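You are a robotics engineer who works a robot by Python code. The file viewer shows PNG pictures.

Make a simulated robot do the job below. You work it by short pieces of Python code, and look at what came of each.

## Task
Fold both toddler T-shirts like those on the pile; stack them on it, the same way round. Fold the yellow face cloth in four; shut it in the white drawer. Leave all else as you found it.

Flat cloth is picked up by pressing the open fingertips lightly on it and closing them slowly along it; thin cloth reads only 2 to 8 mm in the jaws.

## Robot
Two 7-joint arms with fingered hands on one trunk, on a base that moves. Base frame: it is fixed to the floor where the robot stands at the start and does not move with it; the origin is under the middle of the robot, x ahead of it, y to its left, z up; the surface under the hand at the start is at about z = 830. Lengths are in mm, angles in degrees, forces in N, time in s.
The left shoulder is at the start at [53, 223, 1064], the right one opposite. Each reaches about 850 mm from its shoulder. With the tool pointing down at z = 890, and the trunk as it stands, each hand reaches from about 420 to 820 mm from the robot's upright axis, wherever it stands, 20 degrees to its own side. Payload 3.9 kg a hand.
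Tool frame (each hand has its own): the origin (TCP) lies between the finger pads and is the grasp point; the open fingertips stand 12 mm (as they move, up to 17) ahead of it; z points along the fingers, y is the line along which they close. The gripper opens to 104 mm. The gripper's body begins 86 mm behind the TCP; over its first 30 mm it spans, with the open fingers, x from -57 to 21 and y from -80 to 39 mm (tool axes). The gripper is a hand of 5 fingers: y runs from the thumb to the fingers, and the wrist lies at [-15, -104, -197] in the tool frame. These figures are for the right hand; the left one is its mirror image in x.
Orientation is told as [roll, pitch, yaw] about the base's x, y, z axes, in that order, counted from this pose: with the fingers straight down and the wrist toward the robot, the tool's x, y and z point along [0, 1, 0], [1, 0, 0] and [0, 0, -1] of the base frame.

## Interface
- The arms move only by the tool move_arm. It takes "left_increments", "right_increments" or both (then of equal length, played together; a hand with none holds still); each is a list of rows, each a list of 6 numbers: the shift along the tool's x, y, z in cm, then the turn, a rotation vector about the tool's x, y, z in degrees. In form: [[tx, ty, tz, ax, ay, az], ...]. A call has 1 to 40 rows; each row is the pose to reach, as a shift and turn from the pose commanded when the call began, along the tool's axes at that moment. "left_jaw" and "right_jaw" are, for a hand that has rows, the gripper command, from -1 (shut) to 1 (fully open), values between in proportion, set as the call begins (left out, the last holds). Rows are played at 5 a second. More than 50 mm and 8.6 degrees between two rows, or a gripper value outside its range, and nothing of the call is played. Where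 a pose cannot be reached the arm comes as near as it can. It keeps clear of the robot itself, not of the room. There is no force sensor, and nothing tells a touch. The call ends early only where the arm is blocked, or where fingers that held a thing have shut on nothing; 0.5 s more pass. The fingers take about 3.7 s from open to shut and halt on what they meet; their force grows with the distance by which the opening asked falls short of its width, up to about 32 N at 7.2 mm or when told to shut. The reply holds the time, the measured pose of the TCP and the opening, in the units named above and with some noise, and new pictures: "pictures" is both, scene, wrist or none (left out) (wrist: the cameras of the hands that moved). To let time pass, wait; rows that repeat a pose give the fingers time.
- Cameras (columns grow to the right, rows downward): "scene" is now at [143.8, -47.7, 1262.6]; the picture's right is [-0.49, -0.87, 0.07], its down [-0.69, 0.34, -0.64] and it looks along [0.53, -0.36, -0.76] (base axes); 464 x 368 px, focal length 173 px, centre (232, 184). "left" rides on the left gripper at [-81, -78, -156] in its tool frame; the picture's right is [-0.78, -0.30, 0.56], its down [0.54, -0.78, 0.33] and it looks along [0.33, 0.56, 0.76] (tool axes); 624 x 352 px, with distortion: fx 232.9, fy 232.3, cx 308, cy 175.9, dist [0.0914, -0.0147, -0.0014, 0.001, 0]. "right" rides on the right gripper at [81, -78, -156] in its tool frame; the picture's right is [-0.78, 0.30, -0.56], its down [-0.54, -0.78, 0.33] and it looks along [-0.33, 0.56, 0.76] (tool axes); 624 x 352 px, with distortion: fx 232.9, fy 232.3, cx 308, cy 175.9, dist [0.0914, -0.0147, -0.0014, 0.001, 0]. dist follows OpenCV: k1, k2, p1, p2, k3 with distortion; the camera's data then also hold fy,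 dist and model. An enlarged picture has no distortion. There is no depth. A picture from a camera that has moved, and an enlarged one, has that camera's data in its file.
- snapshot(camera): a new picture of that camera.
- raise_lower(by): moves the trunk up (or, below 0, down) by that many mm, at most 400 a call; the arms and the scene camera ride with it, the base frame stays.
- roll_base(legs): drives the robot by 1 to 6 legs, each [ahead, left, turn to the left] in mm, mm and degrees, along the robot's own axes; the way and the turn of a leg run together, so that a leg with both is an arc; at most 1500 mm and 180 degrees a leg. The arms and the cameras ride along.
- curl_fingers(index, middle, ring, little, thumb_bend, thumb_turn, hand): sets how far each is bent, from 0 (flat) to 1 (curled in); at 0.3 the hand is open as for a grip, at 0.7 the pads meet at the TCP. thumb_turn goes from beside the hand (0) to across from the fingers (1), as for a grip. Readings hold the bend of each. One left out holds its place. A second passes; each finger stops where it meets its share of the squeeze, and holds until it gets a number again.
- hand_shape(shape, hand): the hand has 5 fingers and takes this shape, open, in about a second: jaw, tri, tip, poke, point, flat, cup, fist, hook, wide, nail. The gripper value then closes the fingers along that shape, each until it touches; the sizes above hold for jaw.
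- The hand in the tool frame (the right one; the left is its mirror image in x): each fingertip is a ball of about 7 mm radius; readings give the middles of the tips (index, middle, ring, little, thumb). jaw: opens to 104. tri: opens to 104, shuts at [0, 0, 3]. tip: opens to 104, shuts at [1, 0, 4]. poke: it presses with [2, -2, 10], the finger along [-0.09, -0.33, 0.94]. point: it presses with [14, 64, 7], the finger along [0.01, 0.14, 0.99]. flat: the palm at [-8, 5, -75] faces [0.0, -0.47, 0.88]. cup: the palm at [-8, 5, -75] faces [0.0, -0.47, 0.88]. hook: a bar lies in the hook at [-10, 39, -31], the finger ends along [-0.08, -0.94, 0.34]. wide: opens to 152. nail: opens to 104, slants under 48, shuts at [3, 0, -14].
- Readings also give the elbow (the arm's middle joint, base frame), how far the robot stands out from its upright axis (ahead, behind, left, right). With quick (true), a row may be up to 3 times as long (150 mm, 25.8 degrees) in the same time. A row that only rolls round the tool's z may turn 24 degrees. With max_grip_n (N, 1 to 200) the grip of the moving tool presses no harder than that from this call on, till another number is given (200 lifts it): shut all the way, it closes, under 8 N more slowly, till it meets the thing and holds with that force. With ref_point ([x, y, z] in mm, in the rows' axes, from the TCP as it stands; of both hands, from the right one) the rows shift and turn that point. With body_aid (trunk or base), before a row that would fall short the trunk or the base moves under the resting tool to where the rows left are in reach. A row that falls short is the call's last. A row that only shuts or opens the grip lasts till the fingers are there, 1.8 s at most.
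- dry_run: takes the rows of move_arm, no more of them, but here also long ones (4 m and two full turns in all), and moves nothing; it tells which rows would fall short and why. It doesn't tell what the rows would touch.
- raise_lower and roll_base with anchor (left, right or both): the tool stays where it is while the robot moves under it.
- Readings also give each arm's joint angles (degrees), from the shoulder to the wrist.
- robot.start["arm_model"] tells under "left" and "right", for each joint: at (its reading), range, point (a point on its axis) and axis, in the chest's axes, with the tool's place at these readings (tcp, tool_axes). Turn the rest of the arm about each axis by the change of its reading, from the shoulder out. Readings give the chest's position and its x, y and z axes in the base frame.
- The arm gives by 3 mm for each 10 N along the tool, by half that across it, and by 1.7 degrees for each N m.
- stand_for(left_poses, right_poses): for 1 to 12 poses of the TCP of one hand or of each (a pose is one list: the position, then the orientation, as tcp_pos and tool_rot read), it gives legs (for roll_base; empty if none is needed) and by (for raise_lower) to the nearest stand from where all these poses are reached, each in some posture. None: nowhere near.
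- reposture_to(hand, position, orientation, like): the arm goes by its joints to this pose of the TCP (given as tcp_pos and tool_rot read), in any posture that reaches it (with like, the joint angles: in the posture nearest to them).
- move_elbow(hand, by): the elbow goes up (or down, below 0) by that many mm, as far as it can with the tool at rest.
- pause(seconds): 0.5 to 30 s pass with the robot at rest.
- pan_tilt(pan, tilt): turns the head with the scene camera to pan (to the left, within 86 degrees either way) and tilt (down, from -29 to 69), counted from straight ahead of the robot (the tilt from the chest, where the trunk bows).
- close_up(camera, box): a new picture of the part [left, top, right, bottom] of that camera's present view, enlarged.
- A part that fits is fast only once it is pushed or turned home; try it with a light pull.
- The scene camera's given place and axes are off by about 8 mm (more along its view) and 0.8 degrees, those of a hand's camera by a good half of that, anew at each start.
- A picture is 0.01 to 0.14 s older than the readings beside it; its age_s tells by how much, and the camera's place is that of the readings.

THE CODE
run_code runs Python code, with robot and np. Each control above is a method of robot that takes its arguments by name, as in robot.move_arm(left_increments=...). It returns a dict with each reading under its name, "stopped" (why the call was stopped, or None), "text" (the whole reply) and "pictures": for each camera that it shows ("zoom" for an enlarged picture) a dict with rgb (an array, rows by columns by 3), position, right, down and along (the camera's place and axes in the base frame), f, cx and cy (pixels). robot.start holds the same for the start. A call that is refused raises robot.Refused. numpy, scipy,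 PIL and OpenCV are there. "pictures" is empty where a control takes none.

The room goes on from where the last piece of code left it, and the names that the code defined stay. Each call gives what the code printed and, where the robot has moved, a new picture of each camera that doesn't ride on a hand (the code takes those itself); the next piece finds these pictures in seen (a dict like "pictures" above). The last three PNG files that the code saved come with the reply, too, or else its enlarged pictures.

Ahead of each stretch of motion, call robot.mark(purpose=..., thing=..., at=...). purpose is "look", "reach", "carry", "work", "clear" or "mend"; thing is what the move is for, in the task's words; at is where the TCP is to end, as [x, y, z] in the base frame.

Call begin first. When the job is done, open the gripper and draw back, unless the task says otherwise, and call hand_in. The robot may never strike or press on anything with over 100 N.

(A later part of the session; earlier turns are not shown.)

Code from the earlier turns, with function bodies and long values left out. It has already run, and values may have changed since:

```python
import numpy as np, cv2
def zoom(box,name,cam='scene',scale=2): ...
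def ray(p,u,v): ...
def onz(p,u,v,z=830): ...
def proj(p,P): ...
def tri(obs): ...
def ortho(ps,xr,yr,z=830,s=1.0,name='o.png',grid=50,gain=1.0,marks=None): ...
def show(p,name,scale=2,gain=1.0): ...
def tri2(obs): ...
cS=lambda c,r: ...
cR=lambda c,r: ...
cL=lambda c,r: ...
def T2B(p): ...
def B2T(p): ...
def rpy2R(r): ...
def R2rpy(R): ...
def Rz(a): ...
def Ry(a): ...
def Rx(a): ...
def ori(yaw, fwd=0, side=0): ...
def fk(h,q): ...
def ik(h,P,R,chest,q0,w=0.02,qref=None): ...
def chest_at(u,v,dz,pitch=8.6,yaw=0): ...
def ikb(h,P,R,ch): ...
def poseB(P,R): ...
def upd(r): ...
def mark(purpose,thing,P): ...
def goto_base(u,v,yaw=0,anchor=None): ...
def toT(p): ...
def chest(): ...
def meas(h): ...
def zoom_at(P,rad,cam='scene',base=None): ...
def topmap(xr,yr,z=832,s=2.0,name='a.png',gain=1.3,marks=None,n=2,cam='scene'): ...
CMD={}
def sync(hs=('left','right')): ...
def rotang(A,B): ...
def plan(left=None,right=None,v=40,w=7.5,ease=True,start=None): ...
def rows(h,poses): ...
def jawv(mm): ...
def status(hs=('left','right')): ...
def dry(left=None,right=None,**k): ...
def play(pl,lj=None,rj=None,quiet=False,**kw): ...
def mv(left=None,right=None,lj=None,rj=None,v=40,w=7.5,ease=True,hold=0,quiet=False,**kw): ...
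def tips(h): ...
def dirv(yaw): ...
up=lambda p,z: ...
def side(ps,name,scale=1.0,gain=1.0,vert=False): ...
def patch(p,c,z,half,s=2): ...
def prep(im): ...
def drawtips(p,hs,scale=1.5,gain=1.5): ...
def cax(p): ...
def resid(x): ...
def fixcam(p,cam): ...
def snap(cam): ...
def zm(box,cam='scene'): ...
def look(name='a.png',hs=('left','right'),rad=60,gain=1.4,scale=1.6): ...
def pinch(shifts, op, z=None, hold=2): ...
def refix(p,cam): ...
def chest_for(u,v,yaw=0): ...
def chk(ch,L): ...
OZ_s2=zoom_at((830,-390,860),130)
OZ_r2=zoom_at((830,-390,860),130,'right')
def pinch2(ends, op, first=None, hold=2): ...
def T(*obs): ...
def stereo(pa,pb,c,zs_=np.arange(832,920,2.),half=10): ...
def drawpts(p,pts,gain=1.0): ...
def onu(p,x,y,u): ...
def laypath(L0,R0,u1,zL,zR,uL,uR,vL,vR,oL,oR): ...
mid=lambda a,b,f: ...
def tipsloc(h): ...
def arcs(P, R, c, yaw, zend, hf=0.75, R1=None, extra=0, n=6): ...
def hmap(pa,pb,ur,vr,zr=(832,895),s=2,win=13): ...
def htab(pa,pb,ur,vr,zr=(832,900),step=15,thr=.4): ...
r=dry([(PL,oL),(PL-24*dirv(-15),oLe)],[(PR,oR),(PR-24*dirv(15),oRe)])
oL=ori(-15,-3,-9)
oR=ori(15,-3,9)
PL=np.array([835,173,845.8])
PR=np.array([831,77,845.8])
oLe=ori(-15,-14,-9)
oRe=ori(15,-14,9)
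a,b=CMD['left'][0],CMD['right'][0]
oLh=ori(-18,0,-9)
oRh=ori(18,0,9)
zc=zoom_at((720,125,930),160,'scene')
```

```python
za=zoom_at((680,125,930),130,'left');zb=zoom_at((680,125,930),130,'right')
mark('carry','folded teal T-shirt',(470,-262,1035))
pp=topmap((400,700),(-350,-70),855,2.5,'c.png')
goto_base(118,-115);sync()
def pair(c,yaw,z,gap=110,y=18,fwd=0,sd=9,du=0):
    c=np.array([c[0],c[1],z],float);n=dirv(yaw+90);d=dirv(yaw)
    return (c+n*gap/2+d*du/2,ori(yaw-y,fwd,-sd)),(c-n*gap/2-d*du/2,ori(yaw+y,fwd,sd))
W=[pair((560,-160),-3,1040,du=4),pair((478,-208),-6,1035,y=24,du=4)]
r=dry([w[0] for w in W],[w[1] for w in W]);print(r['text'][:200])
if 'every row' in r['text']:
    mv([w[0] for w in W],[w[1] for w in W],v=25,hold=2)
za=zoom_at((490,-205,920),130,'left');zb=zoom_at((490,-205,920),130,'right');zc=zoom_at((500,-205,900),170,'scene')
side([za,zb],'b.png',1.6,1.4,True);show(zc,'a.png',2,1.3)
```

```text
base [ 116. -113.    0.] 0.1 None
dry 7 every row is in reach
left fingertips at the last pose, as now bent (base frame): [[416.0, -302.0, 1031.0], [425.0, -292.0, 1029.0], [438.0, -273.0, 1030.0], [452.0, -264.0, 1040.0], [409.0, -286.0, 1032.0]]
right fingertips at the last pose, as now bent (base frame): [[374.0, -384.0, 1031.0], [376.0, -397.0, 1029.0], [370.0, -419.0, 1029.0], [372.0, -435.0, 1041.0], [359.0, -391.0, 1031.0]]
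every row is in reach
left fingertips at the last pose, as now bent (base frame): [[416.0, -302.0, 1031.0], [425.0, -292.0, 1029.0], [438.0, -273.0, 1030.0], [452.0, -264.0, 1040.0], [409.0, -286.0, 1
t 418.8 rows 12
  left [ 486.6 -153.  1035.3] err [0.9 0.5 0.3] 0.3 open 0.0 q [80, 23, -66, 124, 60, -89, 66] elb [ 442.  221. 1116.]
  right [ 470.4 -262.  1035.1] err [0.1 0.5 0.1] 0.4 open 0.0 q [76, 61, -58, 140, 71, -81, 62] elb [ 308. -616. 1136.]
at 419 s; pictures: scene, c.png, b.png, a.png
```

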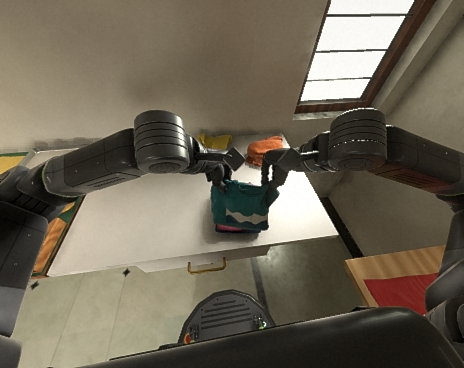

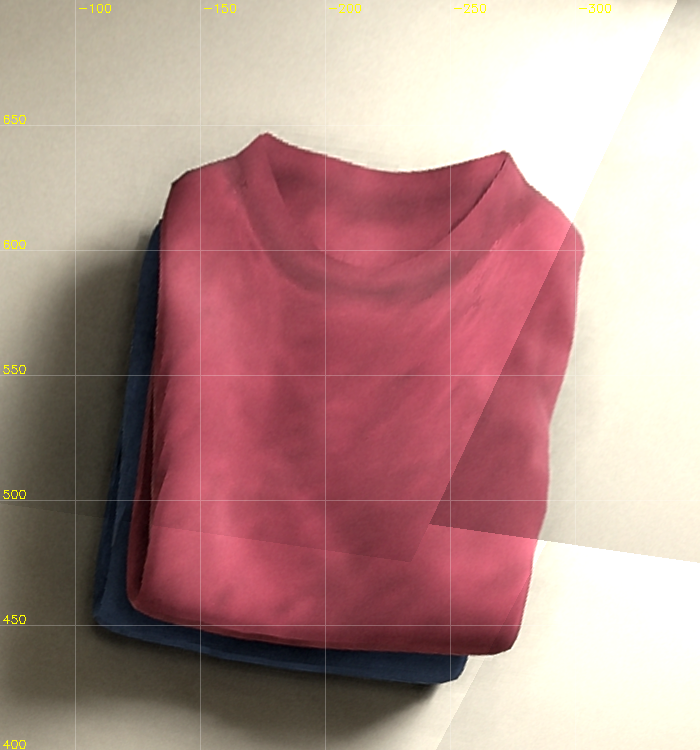

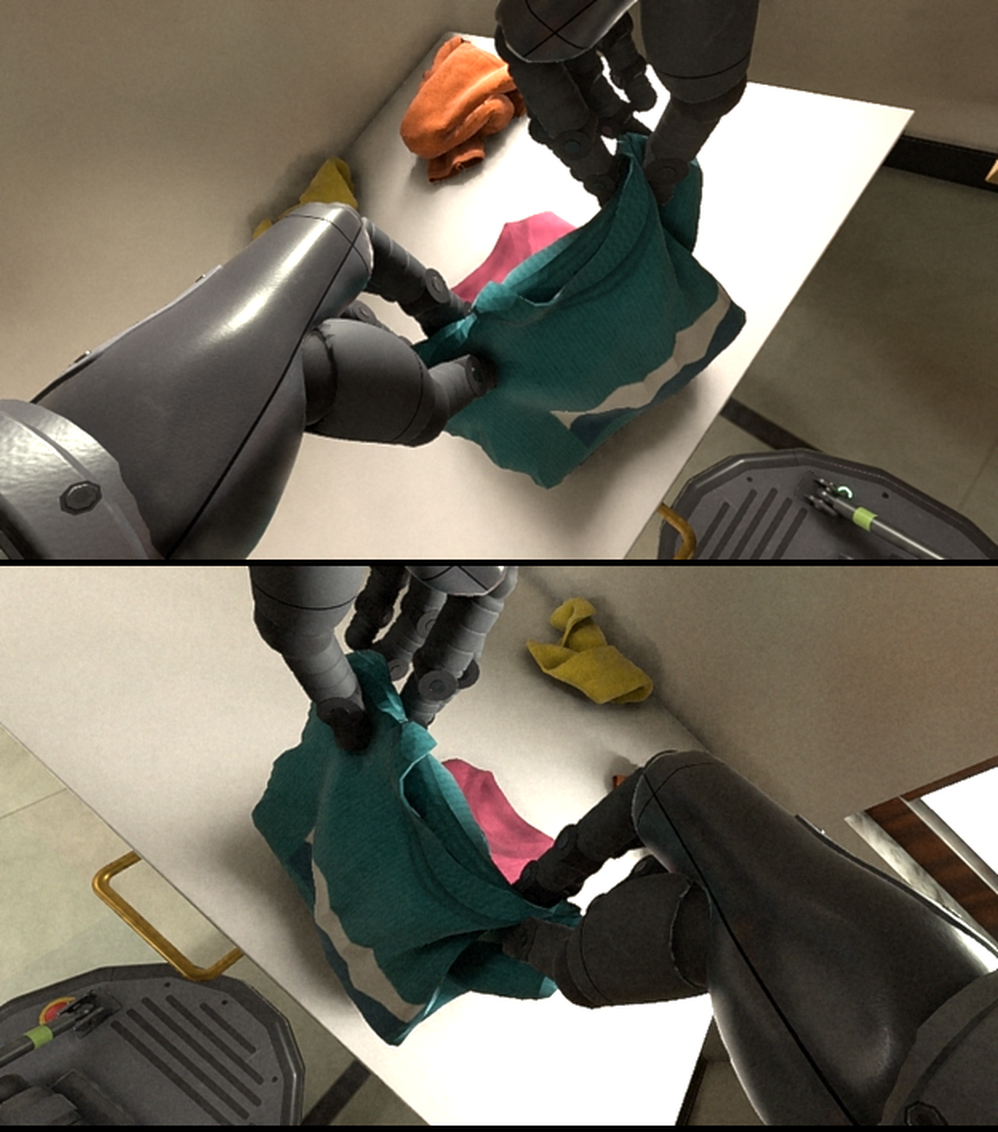

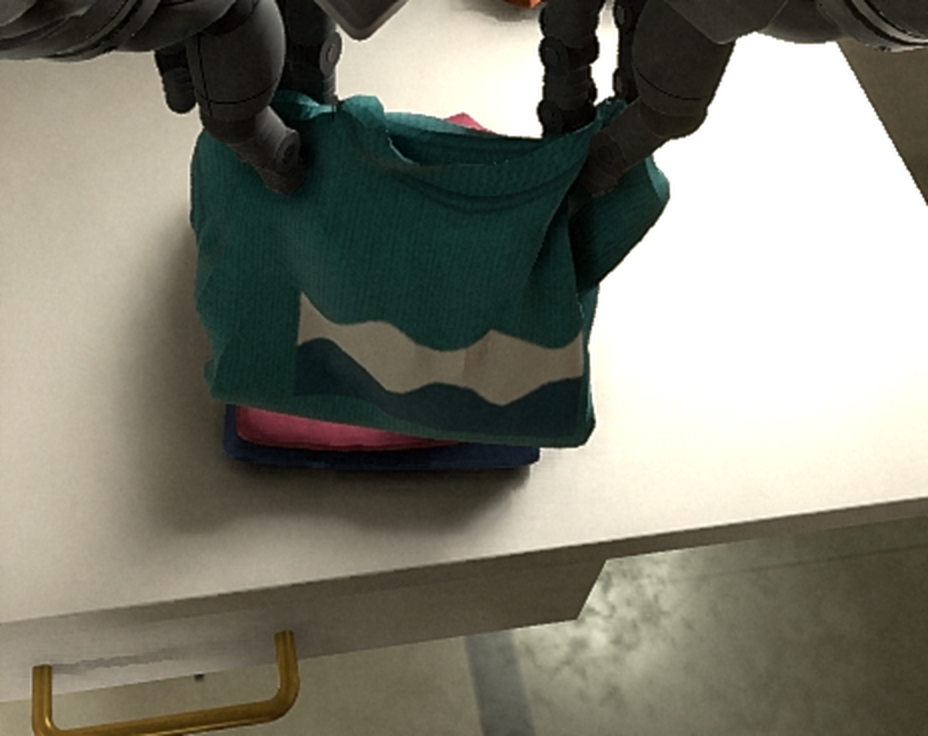

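```python
A=T((za,548,488,1.6),(zb,253,818-570,1.6),(zc,207,378,2))
B=T((za,746,318,1.6),(zb,400,1045-570,1.6),(zc,592,440,2))
T((za,553,412,1.6),(zb,313,828-570,1.6),(zc,302,295,2))
T((za,585,455,1.6),(zb,287,868-570,1.6),(zc,296,395,2))
print(np.degrees(np.arctan2(A[0]-B[0],A[1]-B[1])))
print(onz(zc,240/2,440/2,850),onz(zc,225/2,458/2,838),onz(zc,538/2,462/2,838))
```

```text
[ 444.8 -113.6  936.9] [1.0, 1.8, 2.7]
[ 410.7 -269.9  908.6] [1.5, 2.1, 0.7]
[ 452.8 -153.6  980.4] [1.9, 3.0, 1.4]
[ 438.9 -145.6  926.9] [3.4, 1.8, 1.9]
12.304923321454801
[ 458.59822141 -122.00215726  850.        ] [ 456.11833366 -113.87374423  838.        ] [ 432.55759367 -262.50007258  838.        ]
at 419 s; pictures: none, as the robot has not moved
```

```python
W=[pair((480,-208),-6,1003,y=24,du=2),pair((516,-212),-6,978,y=22,du=2),pair((551,-216),-6,946,y=20,du=2),pair((575,-219),-6,910,y=18,fwd=-4,du=2),pair((585,-220),-6,878,y=17,fwd=-8,du=2)]
mark('carry','folded teal T-shirt',W[-1][1][0])
mv([w[0] for w in W],[w[1] for w in W],v=16)
za=zoom_at((530,-205,870),130,'left');zb=zoom_at((530,-205,870),130,'right');zc=zoom_at((520,-205,870),140,'scene')
side([za,zb],'b.png',1.6,1.4,True);show(zc,'c.png',2,1.3)
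pp=topmap((400,700),(-350,-70),868,2.5,'a.png')
```

```text
t 422.4 rows 14
  left [ 591.9 -165.4  878.5] err [0.2 0.  0.5] 0.0 open 0.0 q [68, 18, -76, 95, 50, -74, 55] elb [ 433.  190. 1050.]
  right [ 578.2 -273.7  877.9] err [-0.1  0.9 -0.1] 0.2 open 0.0 q [62, 51, -70, 113, 55, -69, 54] elb [ 335. -579. 1070.]
at 423 s; pictures: scene, b.png, c.png, a.png
```

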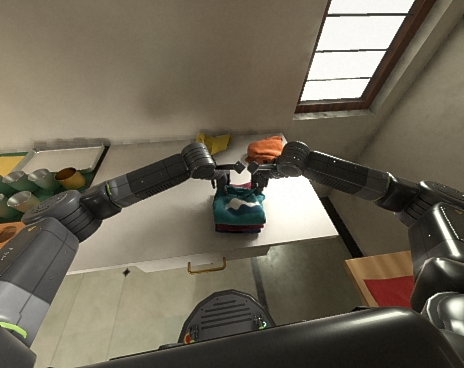

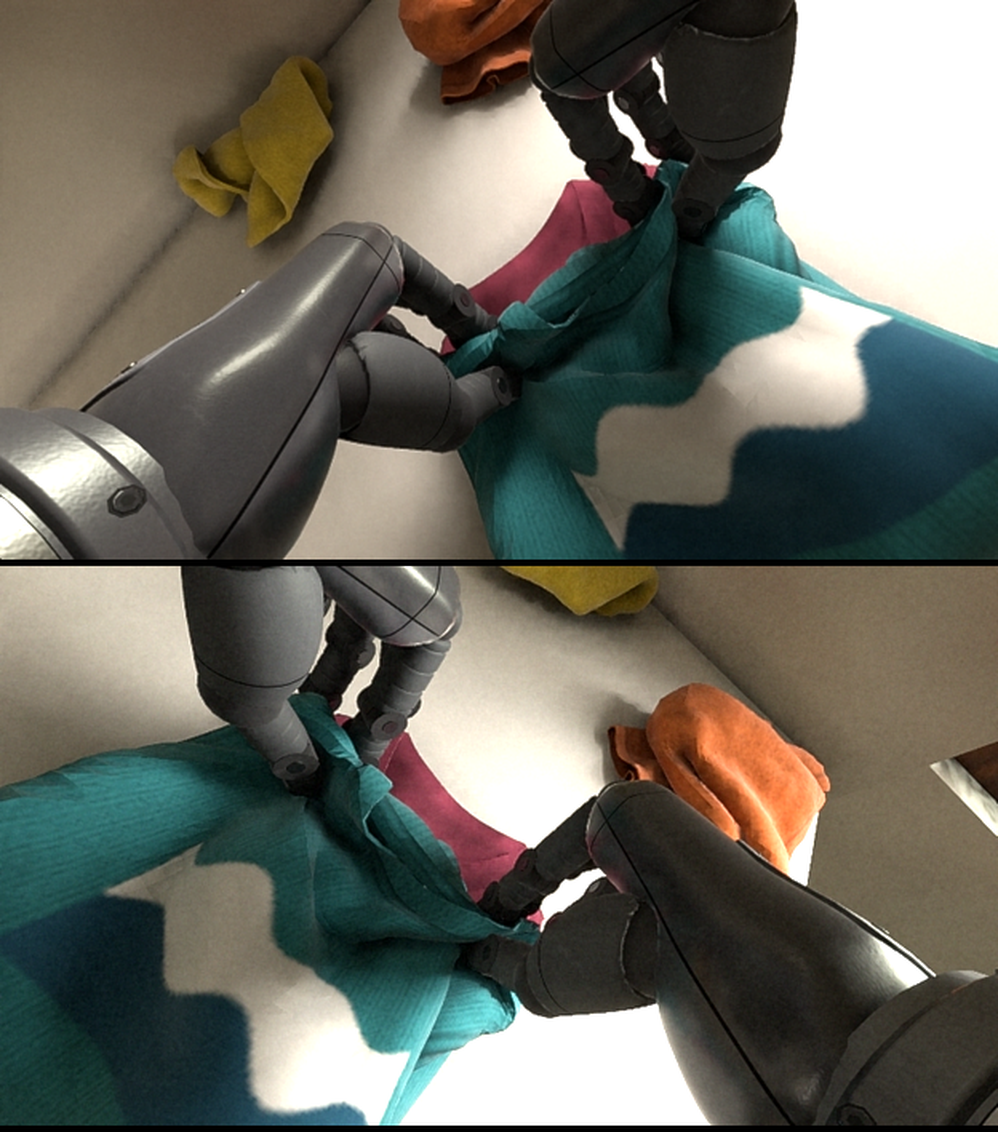

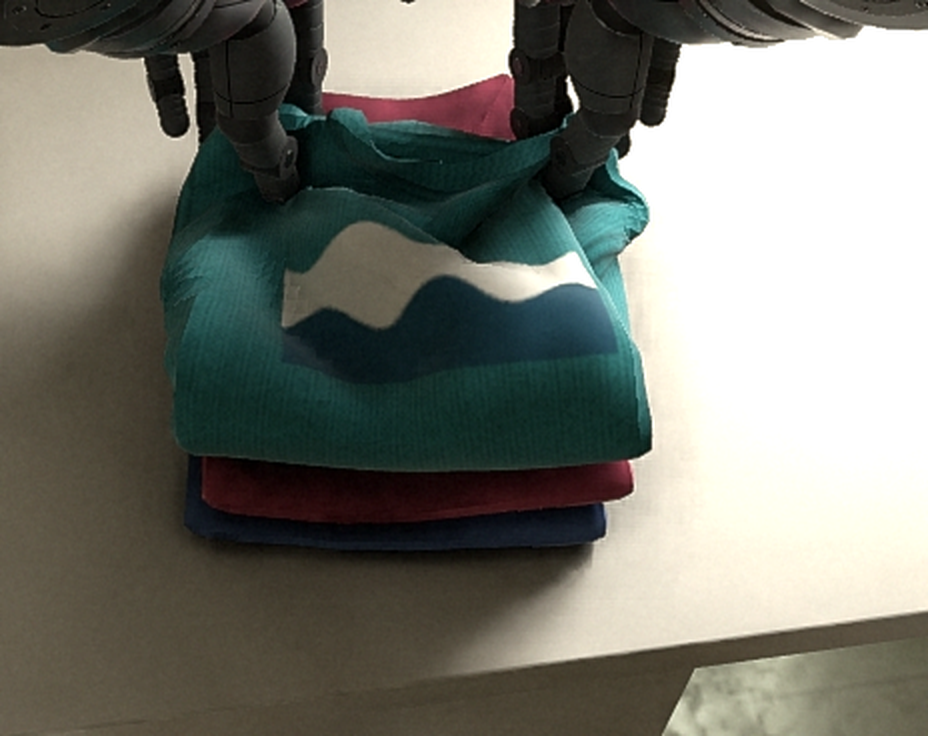

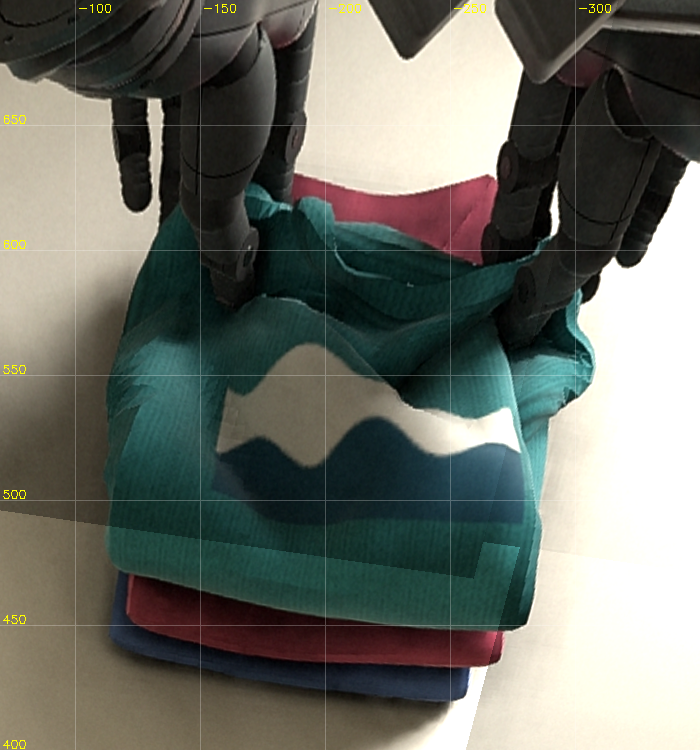

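```python
mark('clear','folded teal T-shirt',(670,-285,930))
e=pair((606,-222),-6,880,y=15,fwd=-6,du=2,gap=106)
n=7;pl={h:[(CMD[h][0]+(e[i][0]-CMD[h][0])*(k+1)/n,mid(CMD[h][1],e[i][1],(k+1)/n)) for k in range(n)] for i,h in enumerate(('left','right'))}
play(pl,lj=42,rj=42,quiet=True)
W=[pair((635,-225),-6,882,y=15,fwd=-2,gap=108),pair((678,-229),-6,880,y=15,fwd=4,gap=112),pair((682,-229),-6,935,y=18,fwd=6,gap=130)]
mv([w[0] for w in W],[w[1] for w in W],v=14)
za=zoom_at((560,-205,870),150,'left');zb=zoom_at((560,-205,870),150,'right');zc=zoom_at((540,-205,870),140,'scene')
side([za,zb],'b.png',1.6,1.4,True);show(zc,'c.png',2,1.3)
pp=topmap((400,700),(-350,-70),875,2.5,'a.png')
```

```text
t 426.9 rows 11
  left [ 689.5 -163.5  935.2] err [0.7 0.8 0.2] 0.2 open 42.0 q [73, 17, -72, 85, 48, -62, 46] elb [ 442.  189. 1074.]
  right [ 675.9 -292.7  934.4] err [ 0.7  0.9 -0.6] 0.2 open 42.9 q [67, 49, -66, 102, 54, -58, 44] elb [ 348. -574. 1084.]
at 427 s; pictures: scene, b.png, c.png, a.png
```

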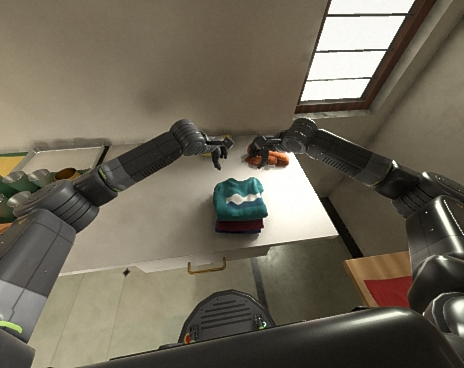

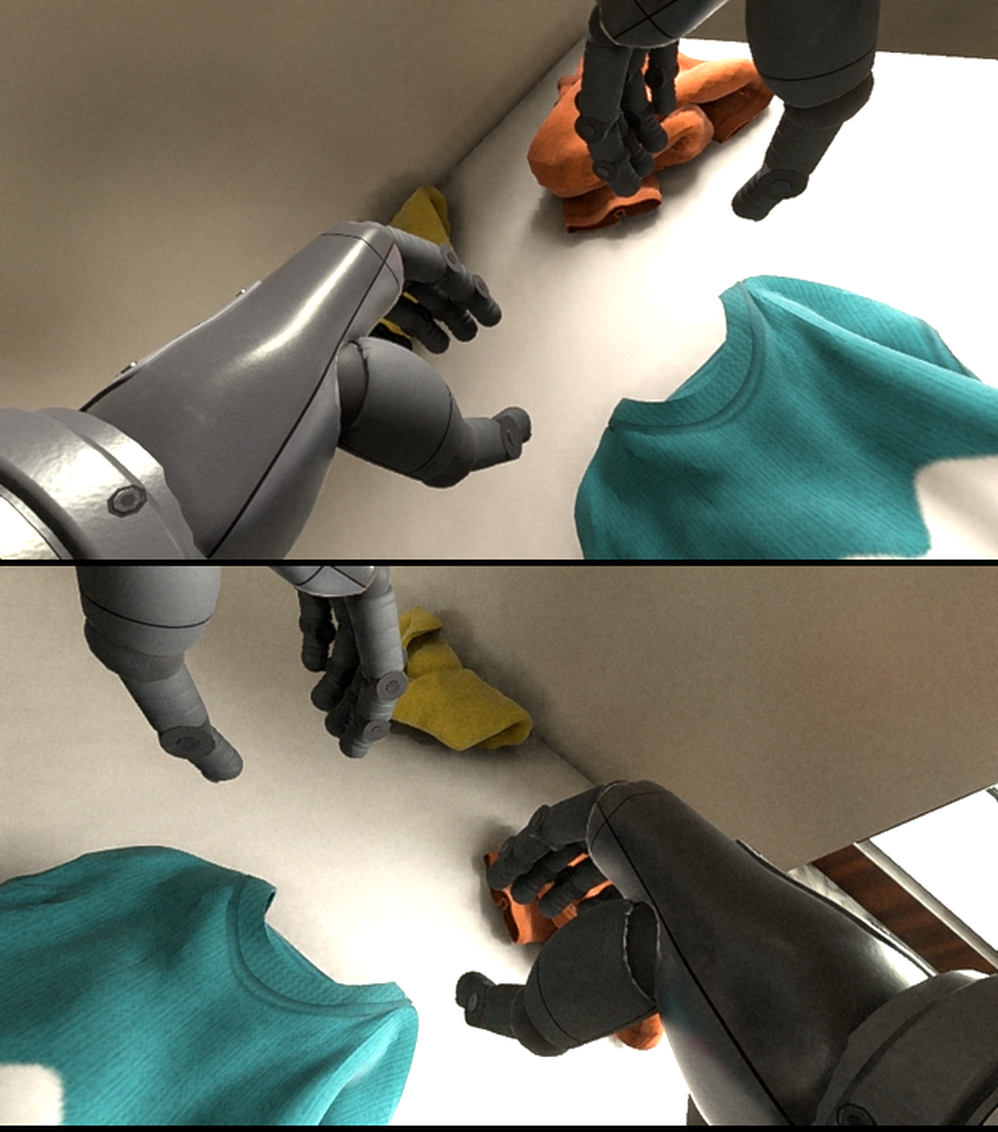

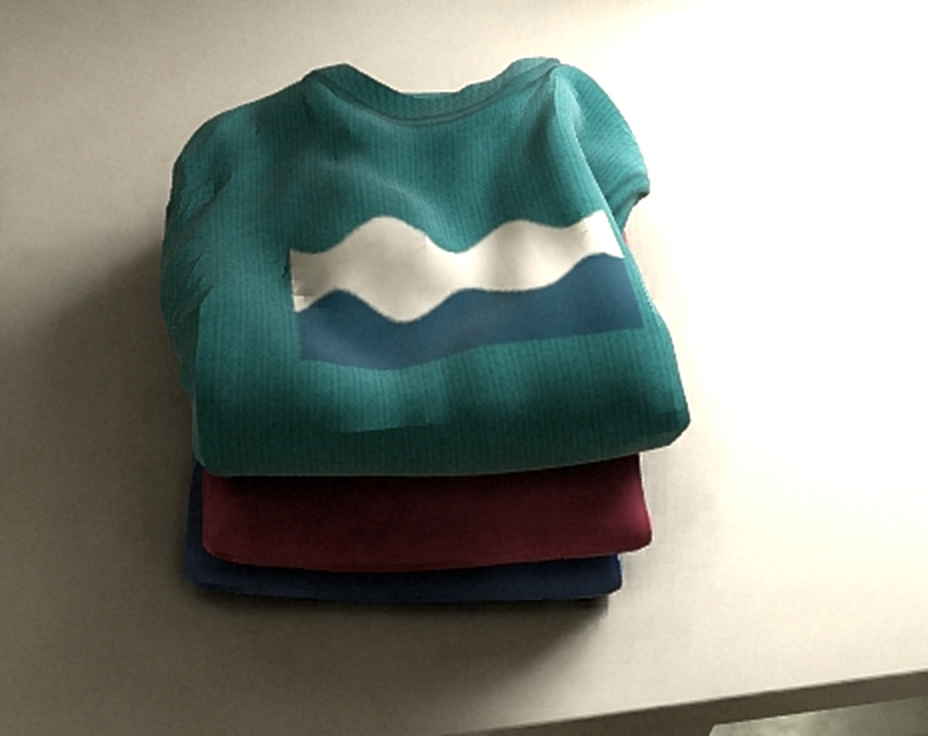

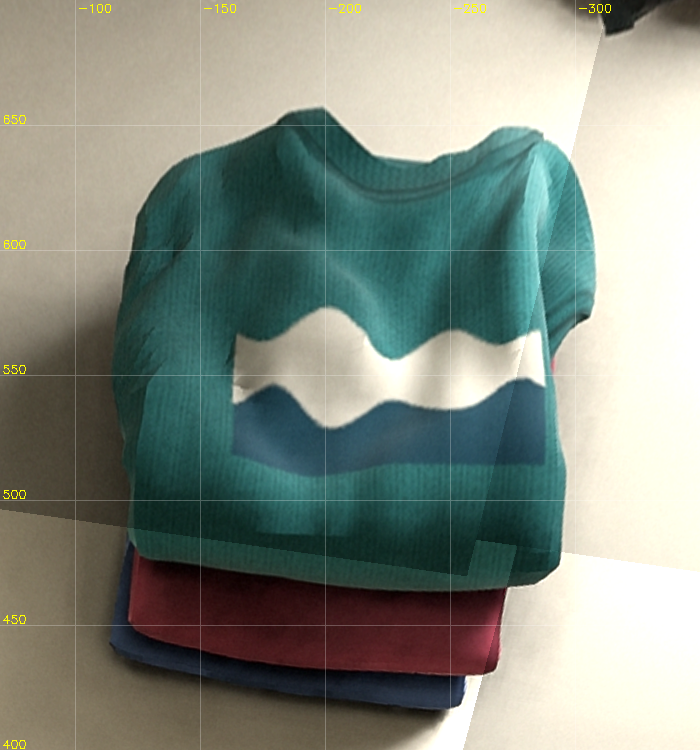

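```python
za=zoom_at((810,-370,860),110,'left');zb=zoom_at((810,-370,860),110,'right')
z1=zoom_at((765,-305,840),45,'left');z2=zoom_at((765,-305,840),45,'right')
side([za,zb],'b.png',1.6,1.2,True);side([z1,z2],'c.png',1.6,1.2,True)
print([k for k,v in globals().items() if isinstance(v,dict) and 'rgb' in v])
import os;print(os.listdir('.'))
```

```text
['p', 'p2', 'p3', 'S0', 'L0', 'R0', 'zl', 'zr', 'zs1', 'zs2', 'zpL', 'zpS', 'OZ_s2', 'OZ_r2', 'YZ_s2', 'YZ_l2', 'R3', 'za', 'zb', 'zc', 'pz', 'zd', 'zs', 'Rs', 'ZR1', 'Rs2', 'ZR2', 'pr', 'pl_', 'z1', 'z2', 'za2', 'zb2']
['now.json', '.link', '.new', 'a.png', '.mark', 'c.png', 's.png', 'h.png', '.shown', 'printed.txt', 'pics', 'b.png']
at 427 s; pictures: b.png, c.png
```

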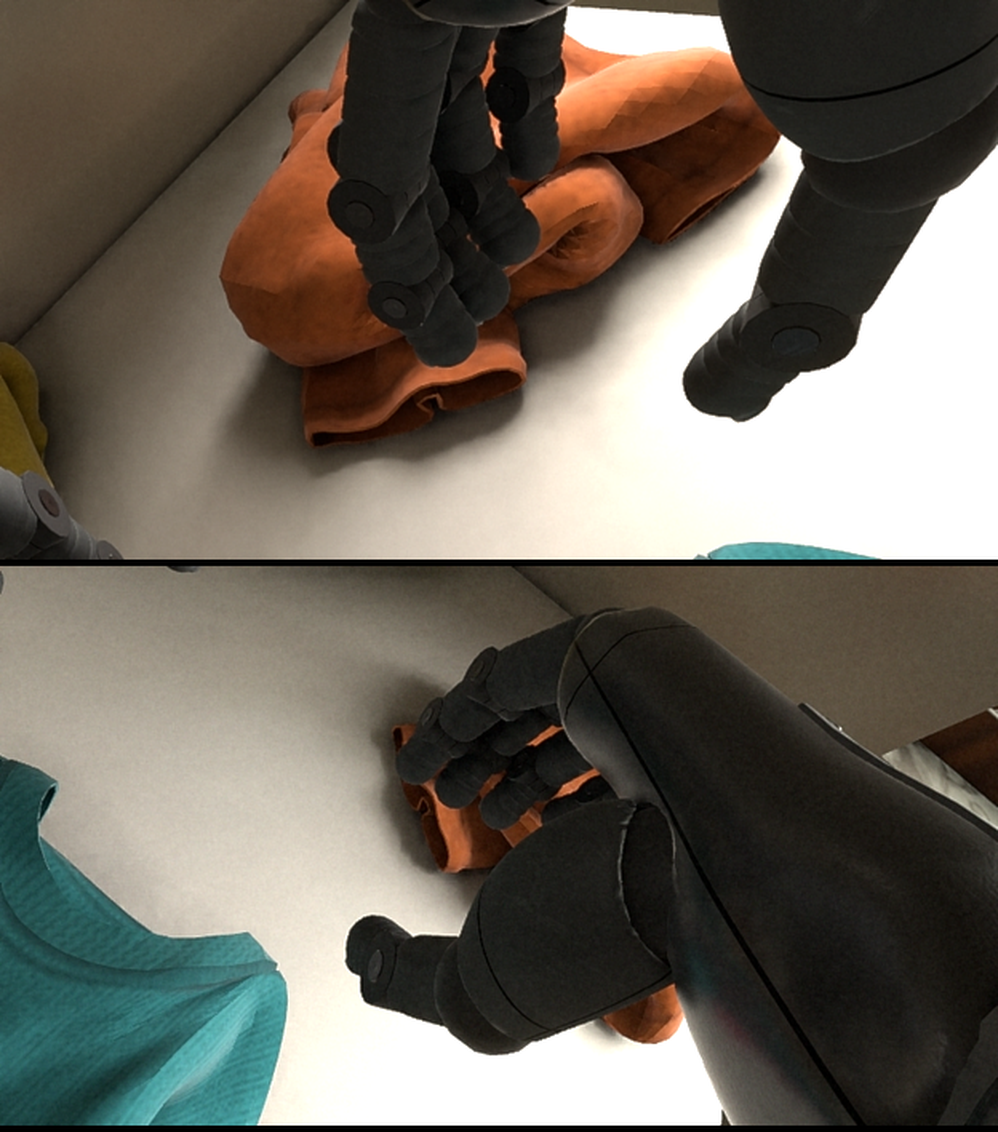

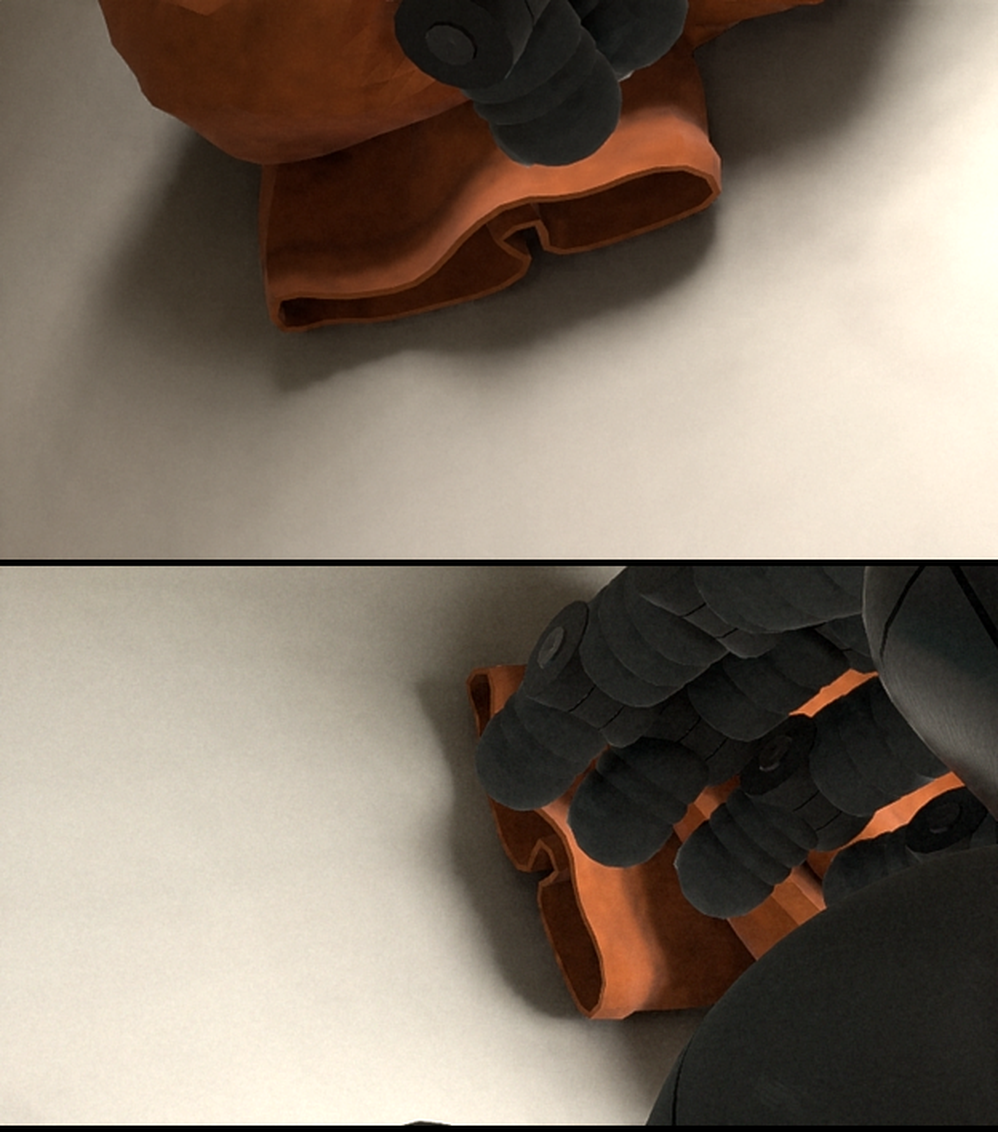

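```python
A=T((z1,283,315,1.6),(z2,480,690-570,1.6));B=T((z1,713,185,1.6),(z2,592,1005-570,1.6))
C=onz(za,690/1.6,215/1.6,838);print(C)
z3=zoom_at(C,50,'left');z4=zoom_at((790,-390,850),130,'scene')
side([OZ_s2,OZ_r2],'a.png',1.6,1.2,True);side([z3],'b.png',1.6,1.3,True);show(z4,'c.png',2,1.2)
```

```text
[ 792.9 -281.1  833.1] [0.3, 0.3]
[ 737.  -333.8  843.2] [0.7, 0.7]
[ 732.63802361 -418.35051784  838.        ]
at 427 s; pictures: a.png, b.png, c.png
```

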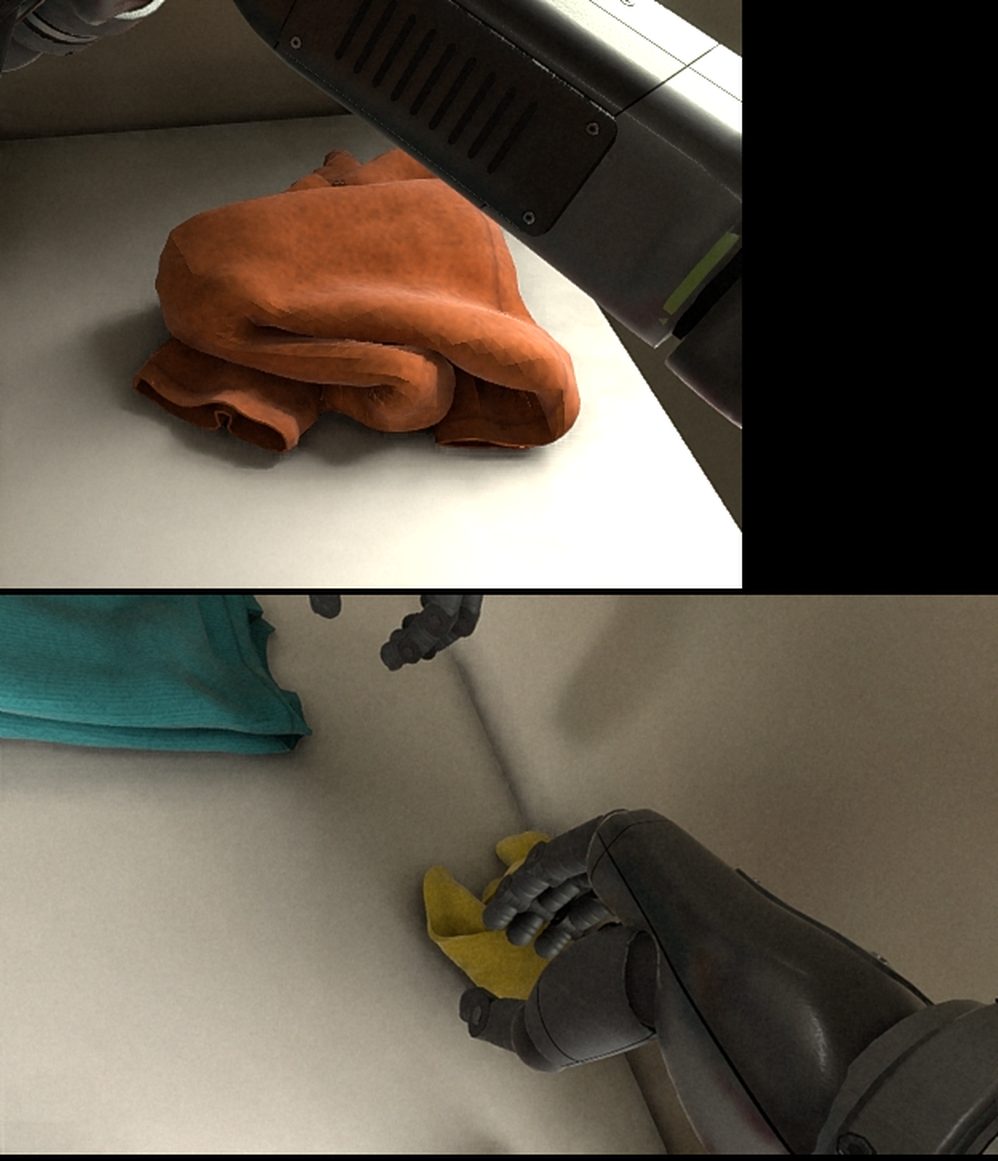

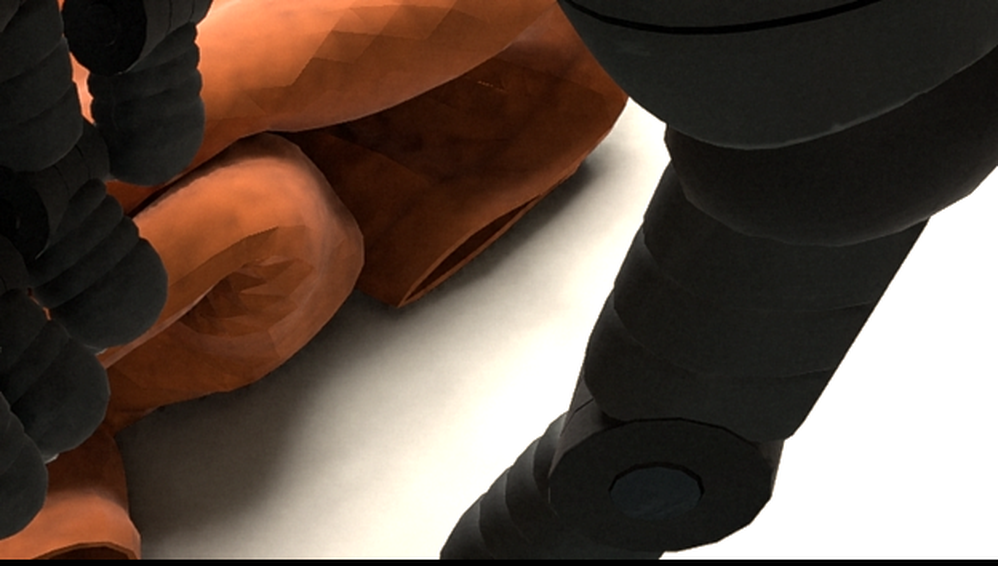

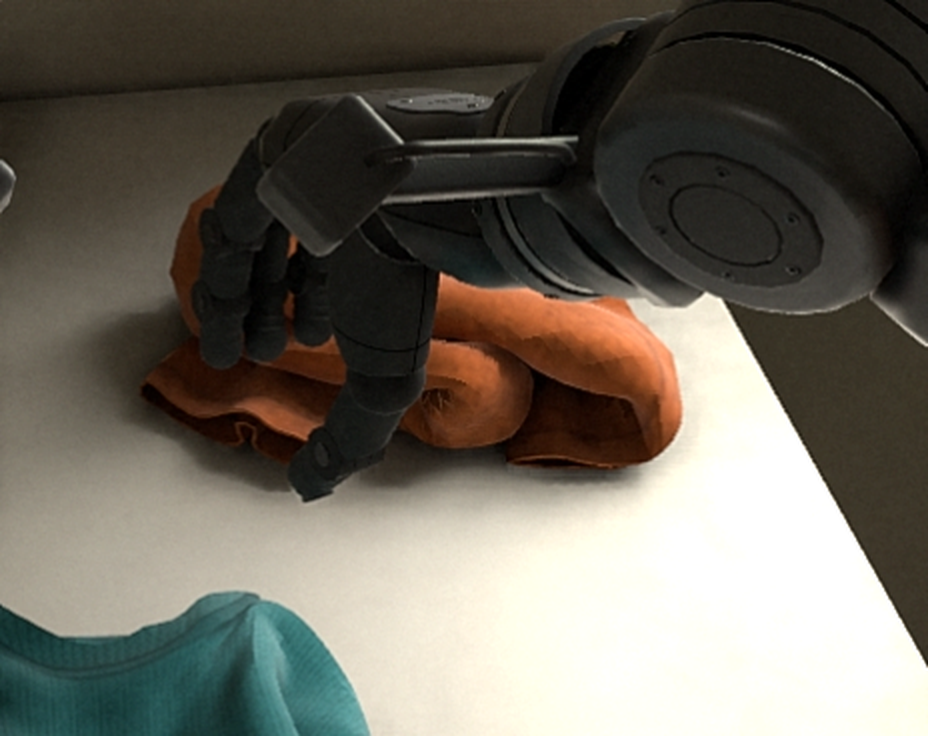

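```python
ps=snap('scene');print('skirting',onz(ps,345,238,0),onz(ps,322,205,0),'side table',onz(ps,346,261,750))
oC=ori(-47,4,0);PC=np.array([788.5,-308.5,842.5])
mark('reach','orange T-shirt cuff',PC)
mv([((715,-262,945),ori(-40,5,-3))],[((590,-420,1010),ori(35,10,5))],lj=36,v=40,quiet=True)
goto_base(168,-118);sync()
W=[(PC+(-8,8,45),oC),(PC+(-2,2,15),oC),(PC,oC)]
for top in (((745,-270,1420),ori(-56,45,45)),((745,-270,1400),ori(-50,60,30)),((745,-270,1350),ori(-56,35,40))):
    r=dry(W+[((790,-315,1000),ori(-50,12,10)),top],None);print(r['text'][:160])
mv(W[:1],v=30)
za=zoom_at((780,-305,840),60,'left');ortho([za],(720,850),(-370,-240),840,4,'a.png',gain=1.2)
zc=zoom_at((810,-370,860),140,'scene');show(zc,'c.png',2,1.2);show(za,'b.png',1.6,1.2)
print(tips('left').round())
```

```text
skirting [  634.76919505 -1153.55910537     0.        ] [  967.46772365 -1118.60498454     0.        ] side table [ 325.08571936 -553.5432025   750.        ]
base [ 168. -115.    0.] 0.1 None
dry 20 every row is in reach
left fingertips at the last pose, as now bent (base frame): [[634.0, -504.0, 1433.0], [643.0, -492.0, 1441.0], [649.0, -479.0, 1452.0], [647.0, -468.0, 1467.0], [626.0, -465.0, 1401.0]]
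every row is in reach
left fingertips at the last pose, as now bent (base frame): [[634.0, -504.0, 1433.0], [643.0, -492.0, 1441.0], [649.0, -479.0, 1452.0], [6
dry 20 every row is in reach
left fingertips at the last pose, as now bent (base frame): [[633.0, -499.0, 1418.0], [644.0, -487.0, 1423.0], [651.0, -472.0, 1429.0], [652.0, -457.0, 1440.0], [626.0, -471.0, 1377.0]]
every row is in reach
left fingertips at the last pose, as now bent (base frame): [[633.0, -499.0, 1418.0], [644.0, -487.0, 1423.0], [651.0, -472.0, 1429.0], [6
dry 18 every row is in reach
left fingertips at the last pose, as now bent (base frame): [[634.0, -505.0, 1359.0], [645.0, -496.0, 1368.0], [652.0, -485.0, 1379.0], [653.0, -477.0, 1396.0], [625.0, -463.0, 1334.0]]
every row is in reach
left fingertips at the last pose, as now bent (base frame): [[634.0, -505.0, 1359.0], [645.0, -496.0, 1368.0], [652.0, -485.0, 1379.0], [6
t 431.6 rows 4
  left [ 781.3 -300.9  887.4] err [ 0.8 -0.4 -0.1] 0.1 open 35.7 q [78, -12, -81, 37, 70, -45, 3] elb [ 499.   14. 1103.]
[[ 794. -323.  885.]
 [ 806. -312.  885.]
 [ 819. -300.  889.]
 [ 831. -292.  900.]
 [ 764. -282.  883.]]
at 432 s; pictures: scene, a.png, c.png, b.png
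```

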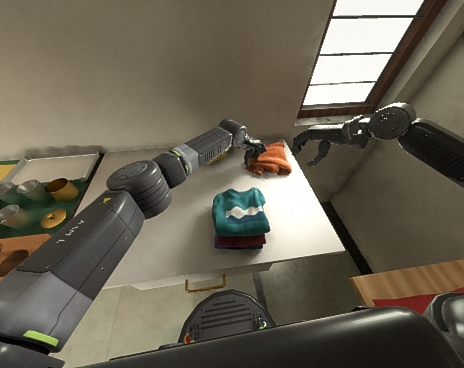

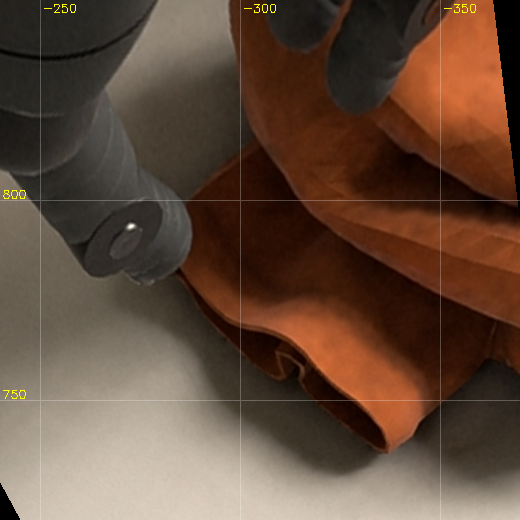

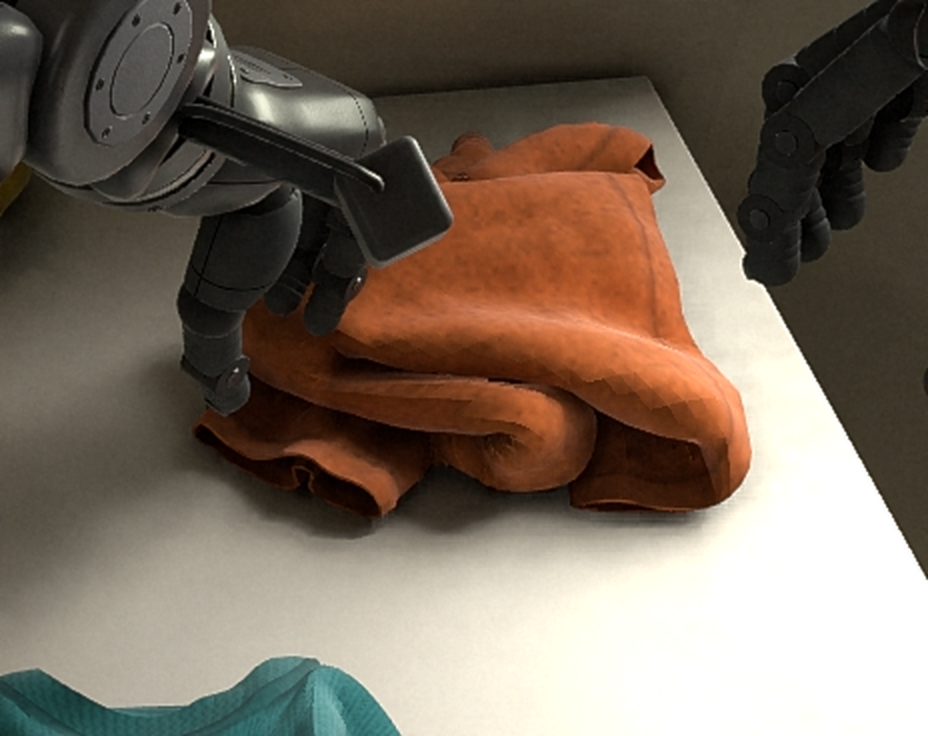

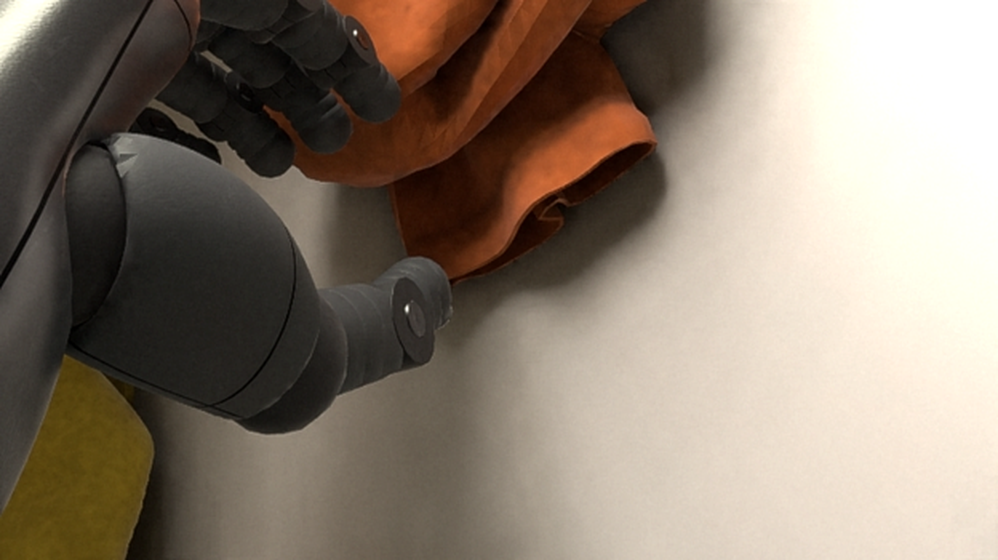

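```python
E=np.array([776,-291,0.]);n=dirv(-47);Z=lambda z:np.array([0,0,z])
oC=ori(-47,5,0)
mv([(E-12*n+Z(872),oC),(E-7*n+Z(852),oC),(E+5*n+Z(846),oC),(E+6*n+Z(842.5),oC)],lj=28,v=12)
za=zoom_at(meas('left')[0],50,'left')
pinch2({'left':(E+16*n+Z(842.5),oC)},28)
mark('carry','orange T-shirt',(760,-270,930))
mv([(E+8*n+Z(862),oC),(E-20*n+Z(915),ori(-48,10,5))],v=20)
zb=zoom_at(meas('left')[0],70,'left');side([za,zb],'b.png',1.6,1.2,True)
zc=zoom_at((810,-350,870),140,'scene');show(zc,'c.png',2,1.2)
```

```text
t 433.4 rows 7
  left [ 780.2 -295.6  844.4] err [ 0.1 -0.2  1.9] 0.2 open 27.6 q [74, -12, -81, 35, 68, -40, 1] elb [ 493.   14. 1079.]
t 435.2 rows 6
  left [ 786.9 -304.   845.2] err [ 0.  -1.3  2.7] 0.2 open 0.0 q [74, -17, -79, 26, 72, -40, -5] elb [ 486.  -10. 1084.]
t 436.9 rows 6
  left [ 762.8 -276.4  914.2] err [ 0.5 -0.  -0.8] 0.3 open 0.0 q [80, 1, -86, 64, 56, -45, 23] elb [ 513.   87. 1106.]
at 437 s; pictures: scene, b.png, c.png
```

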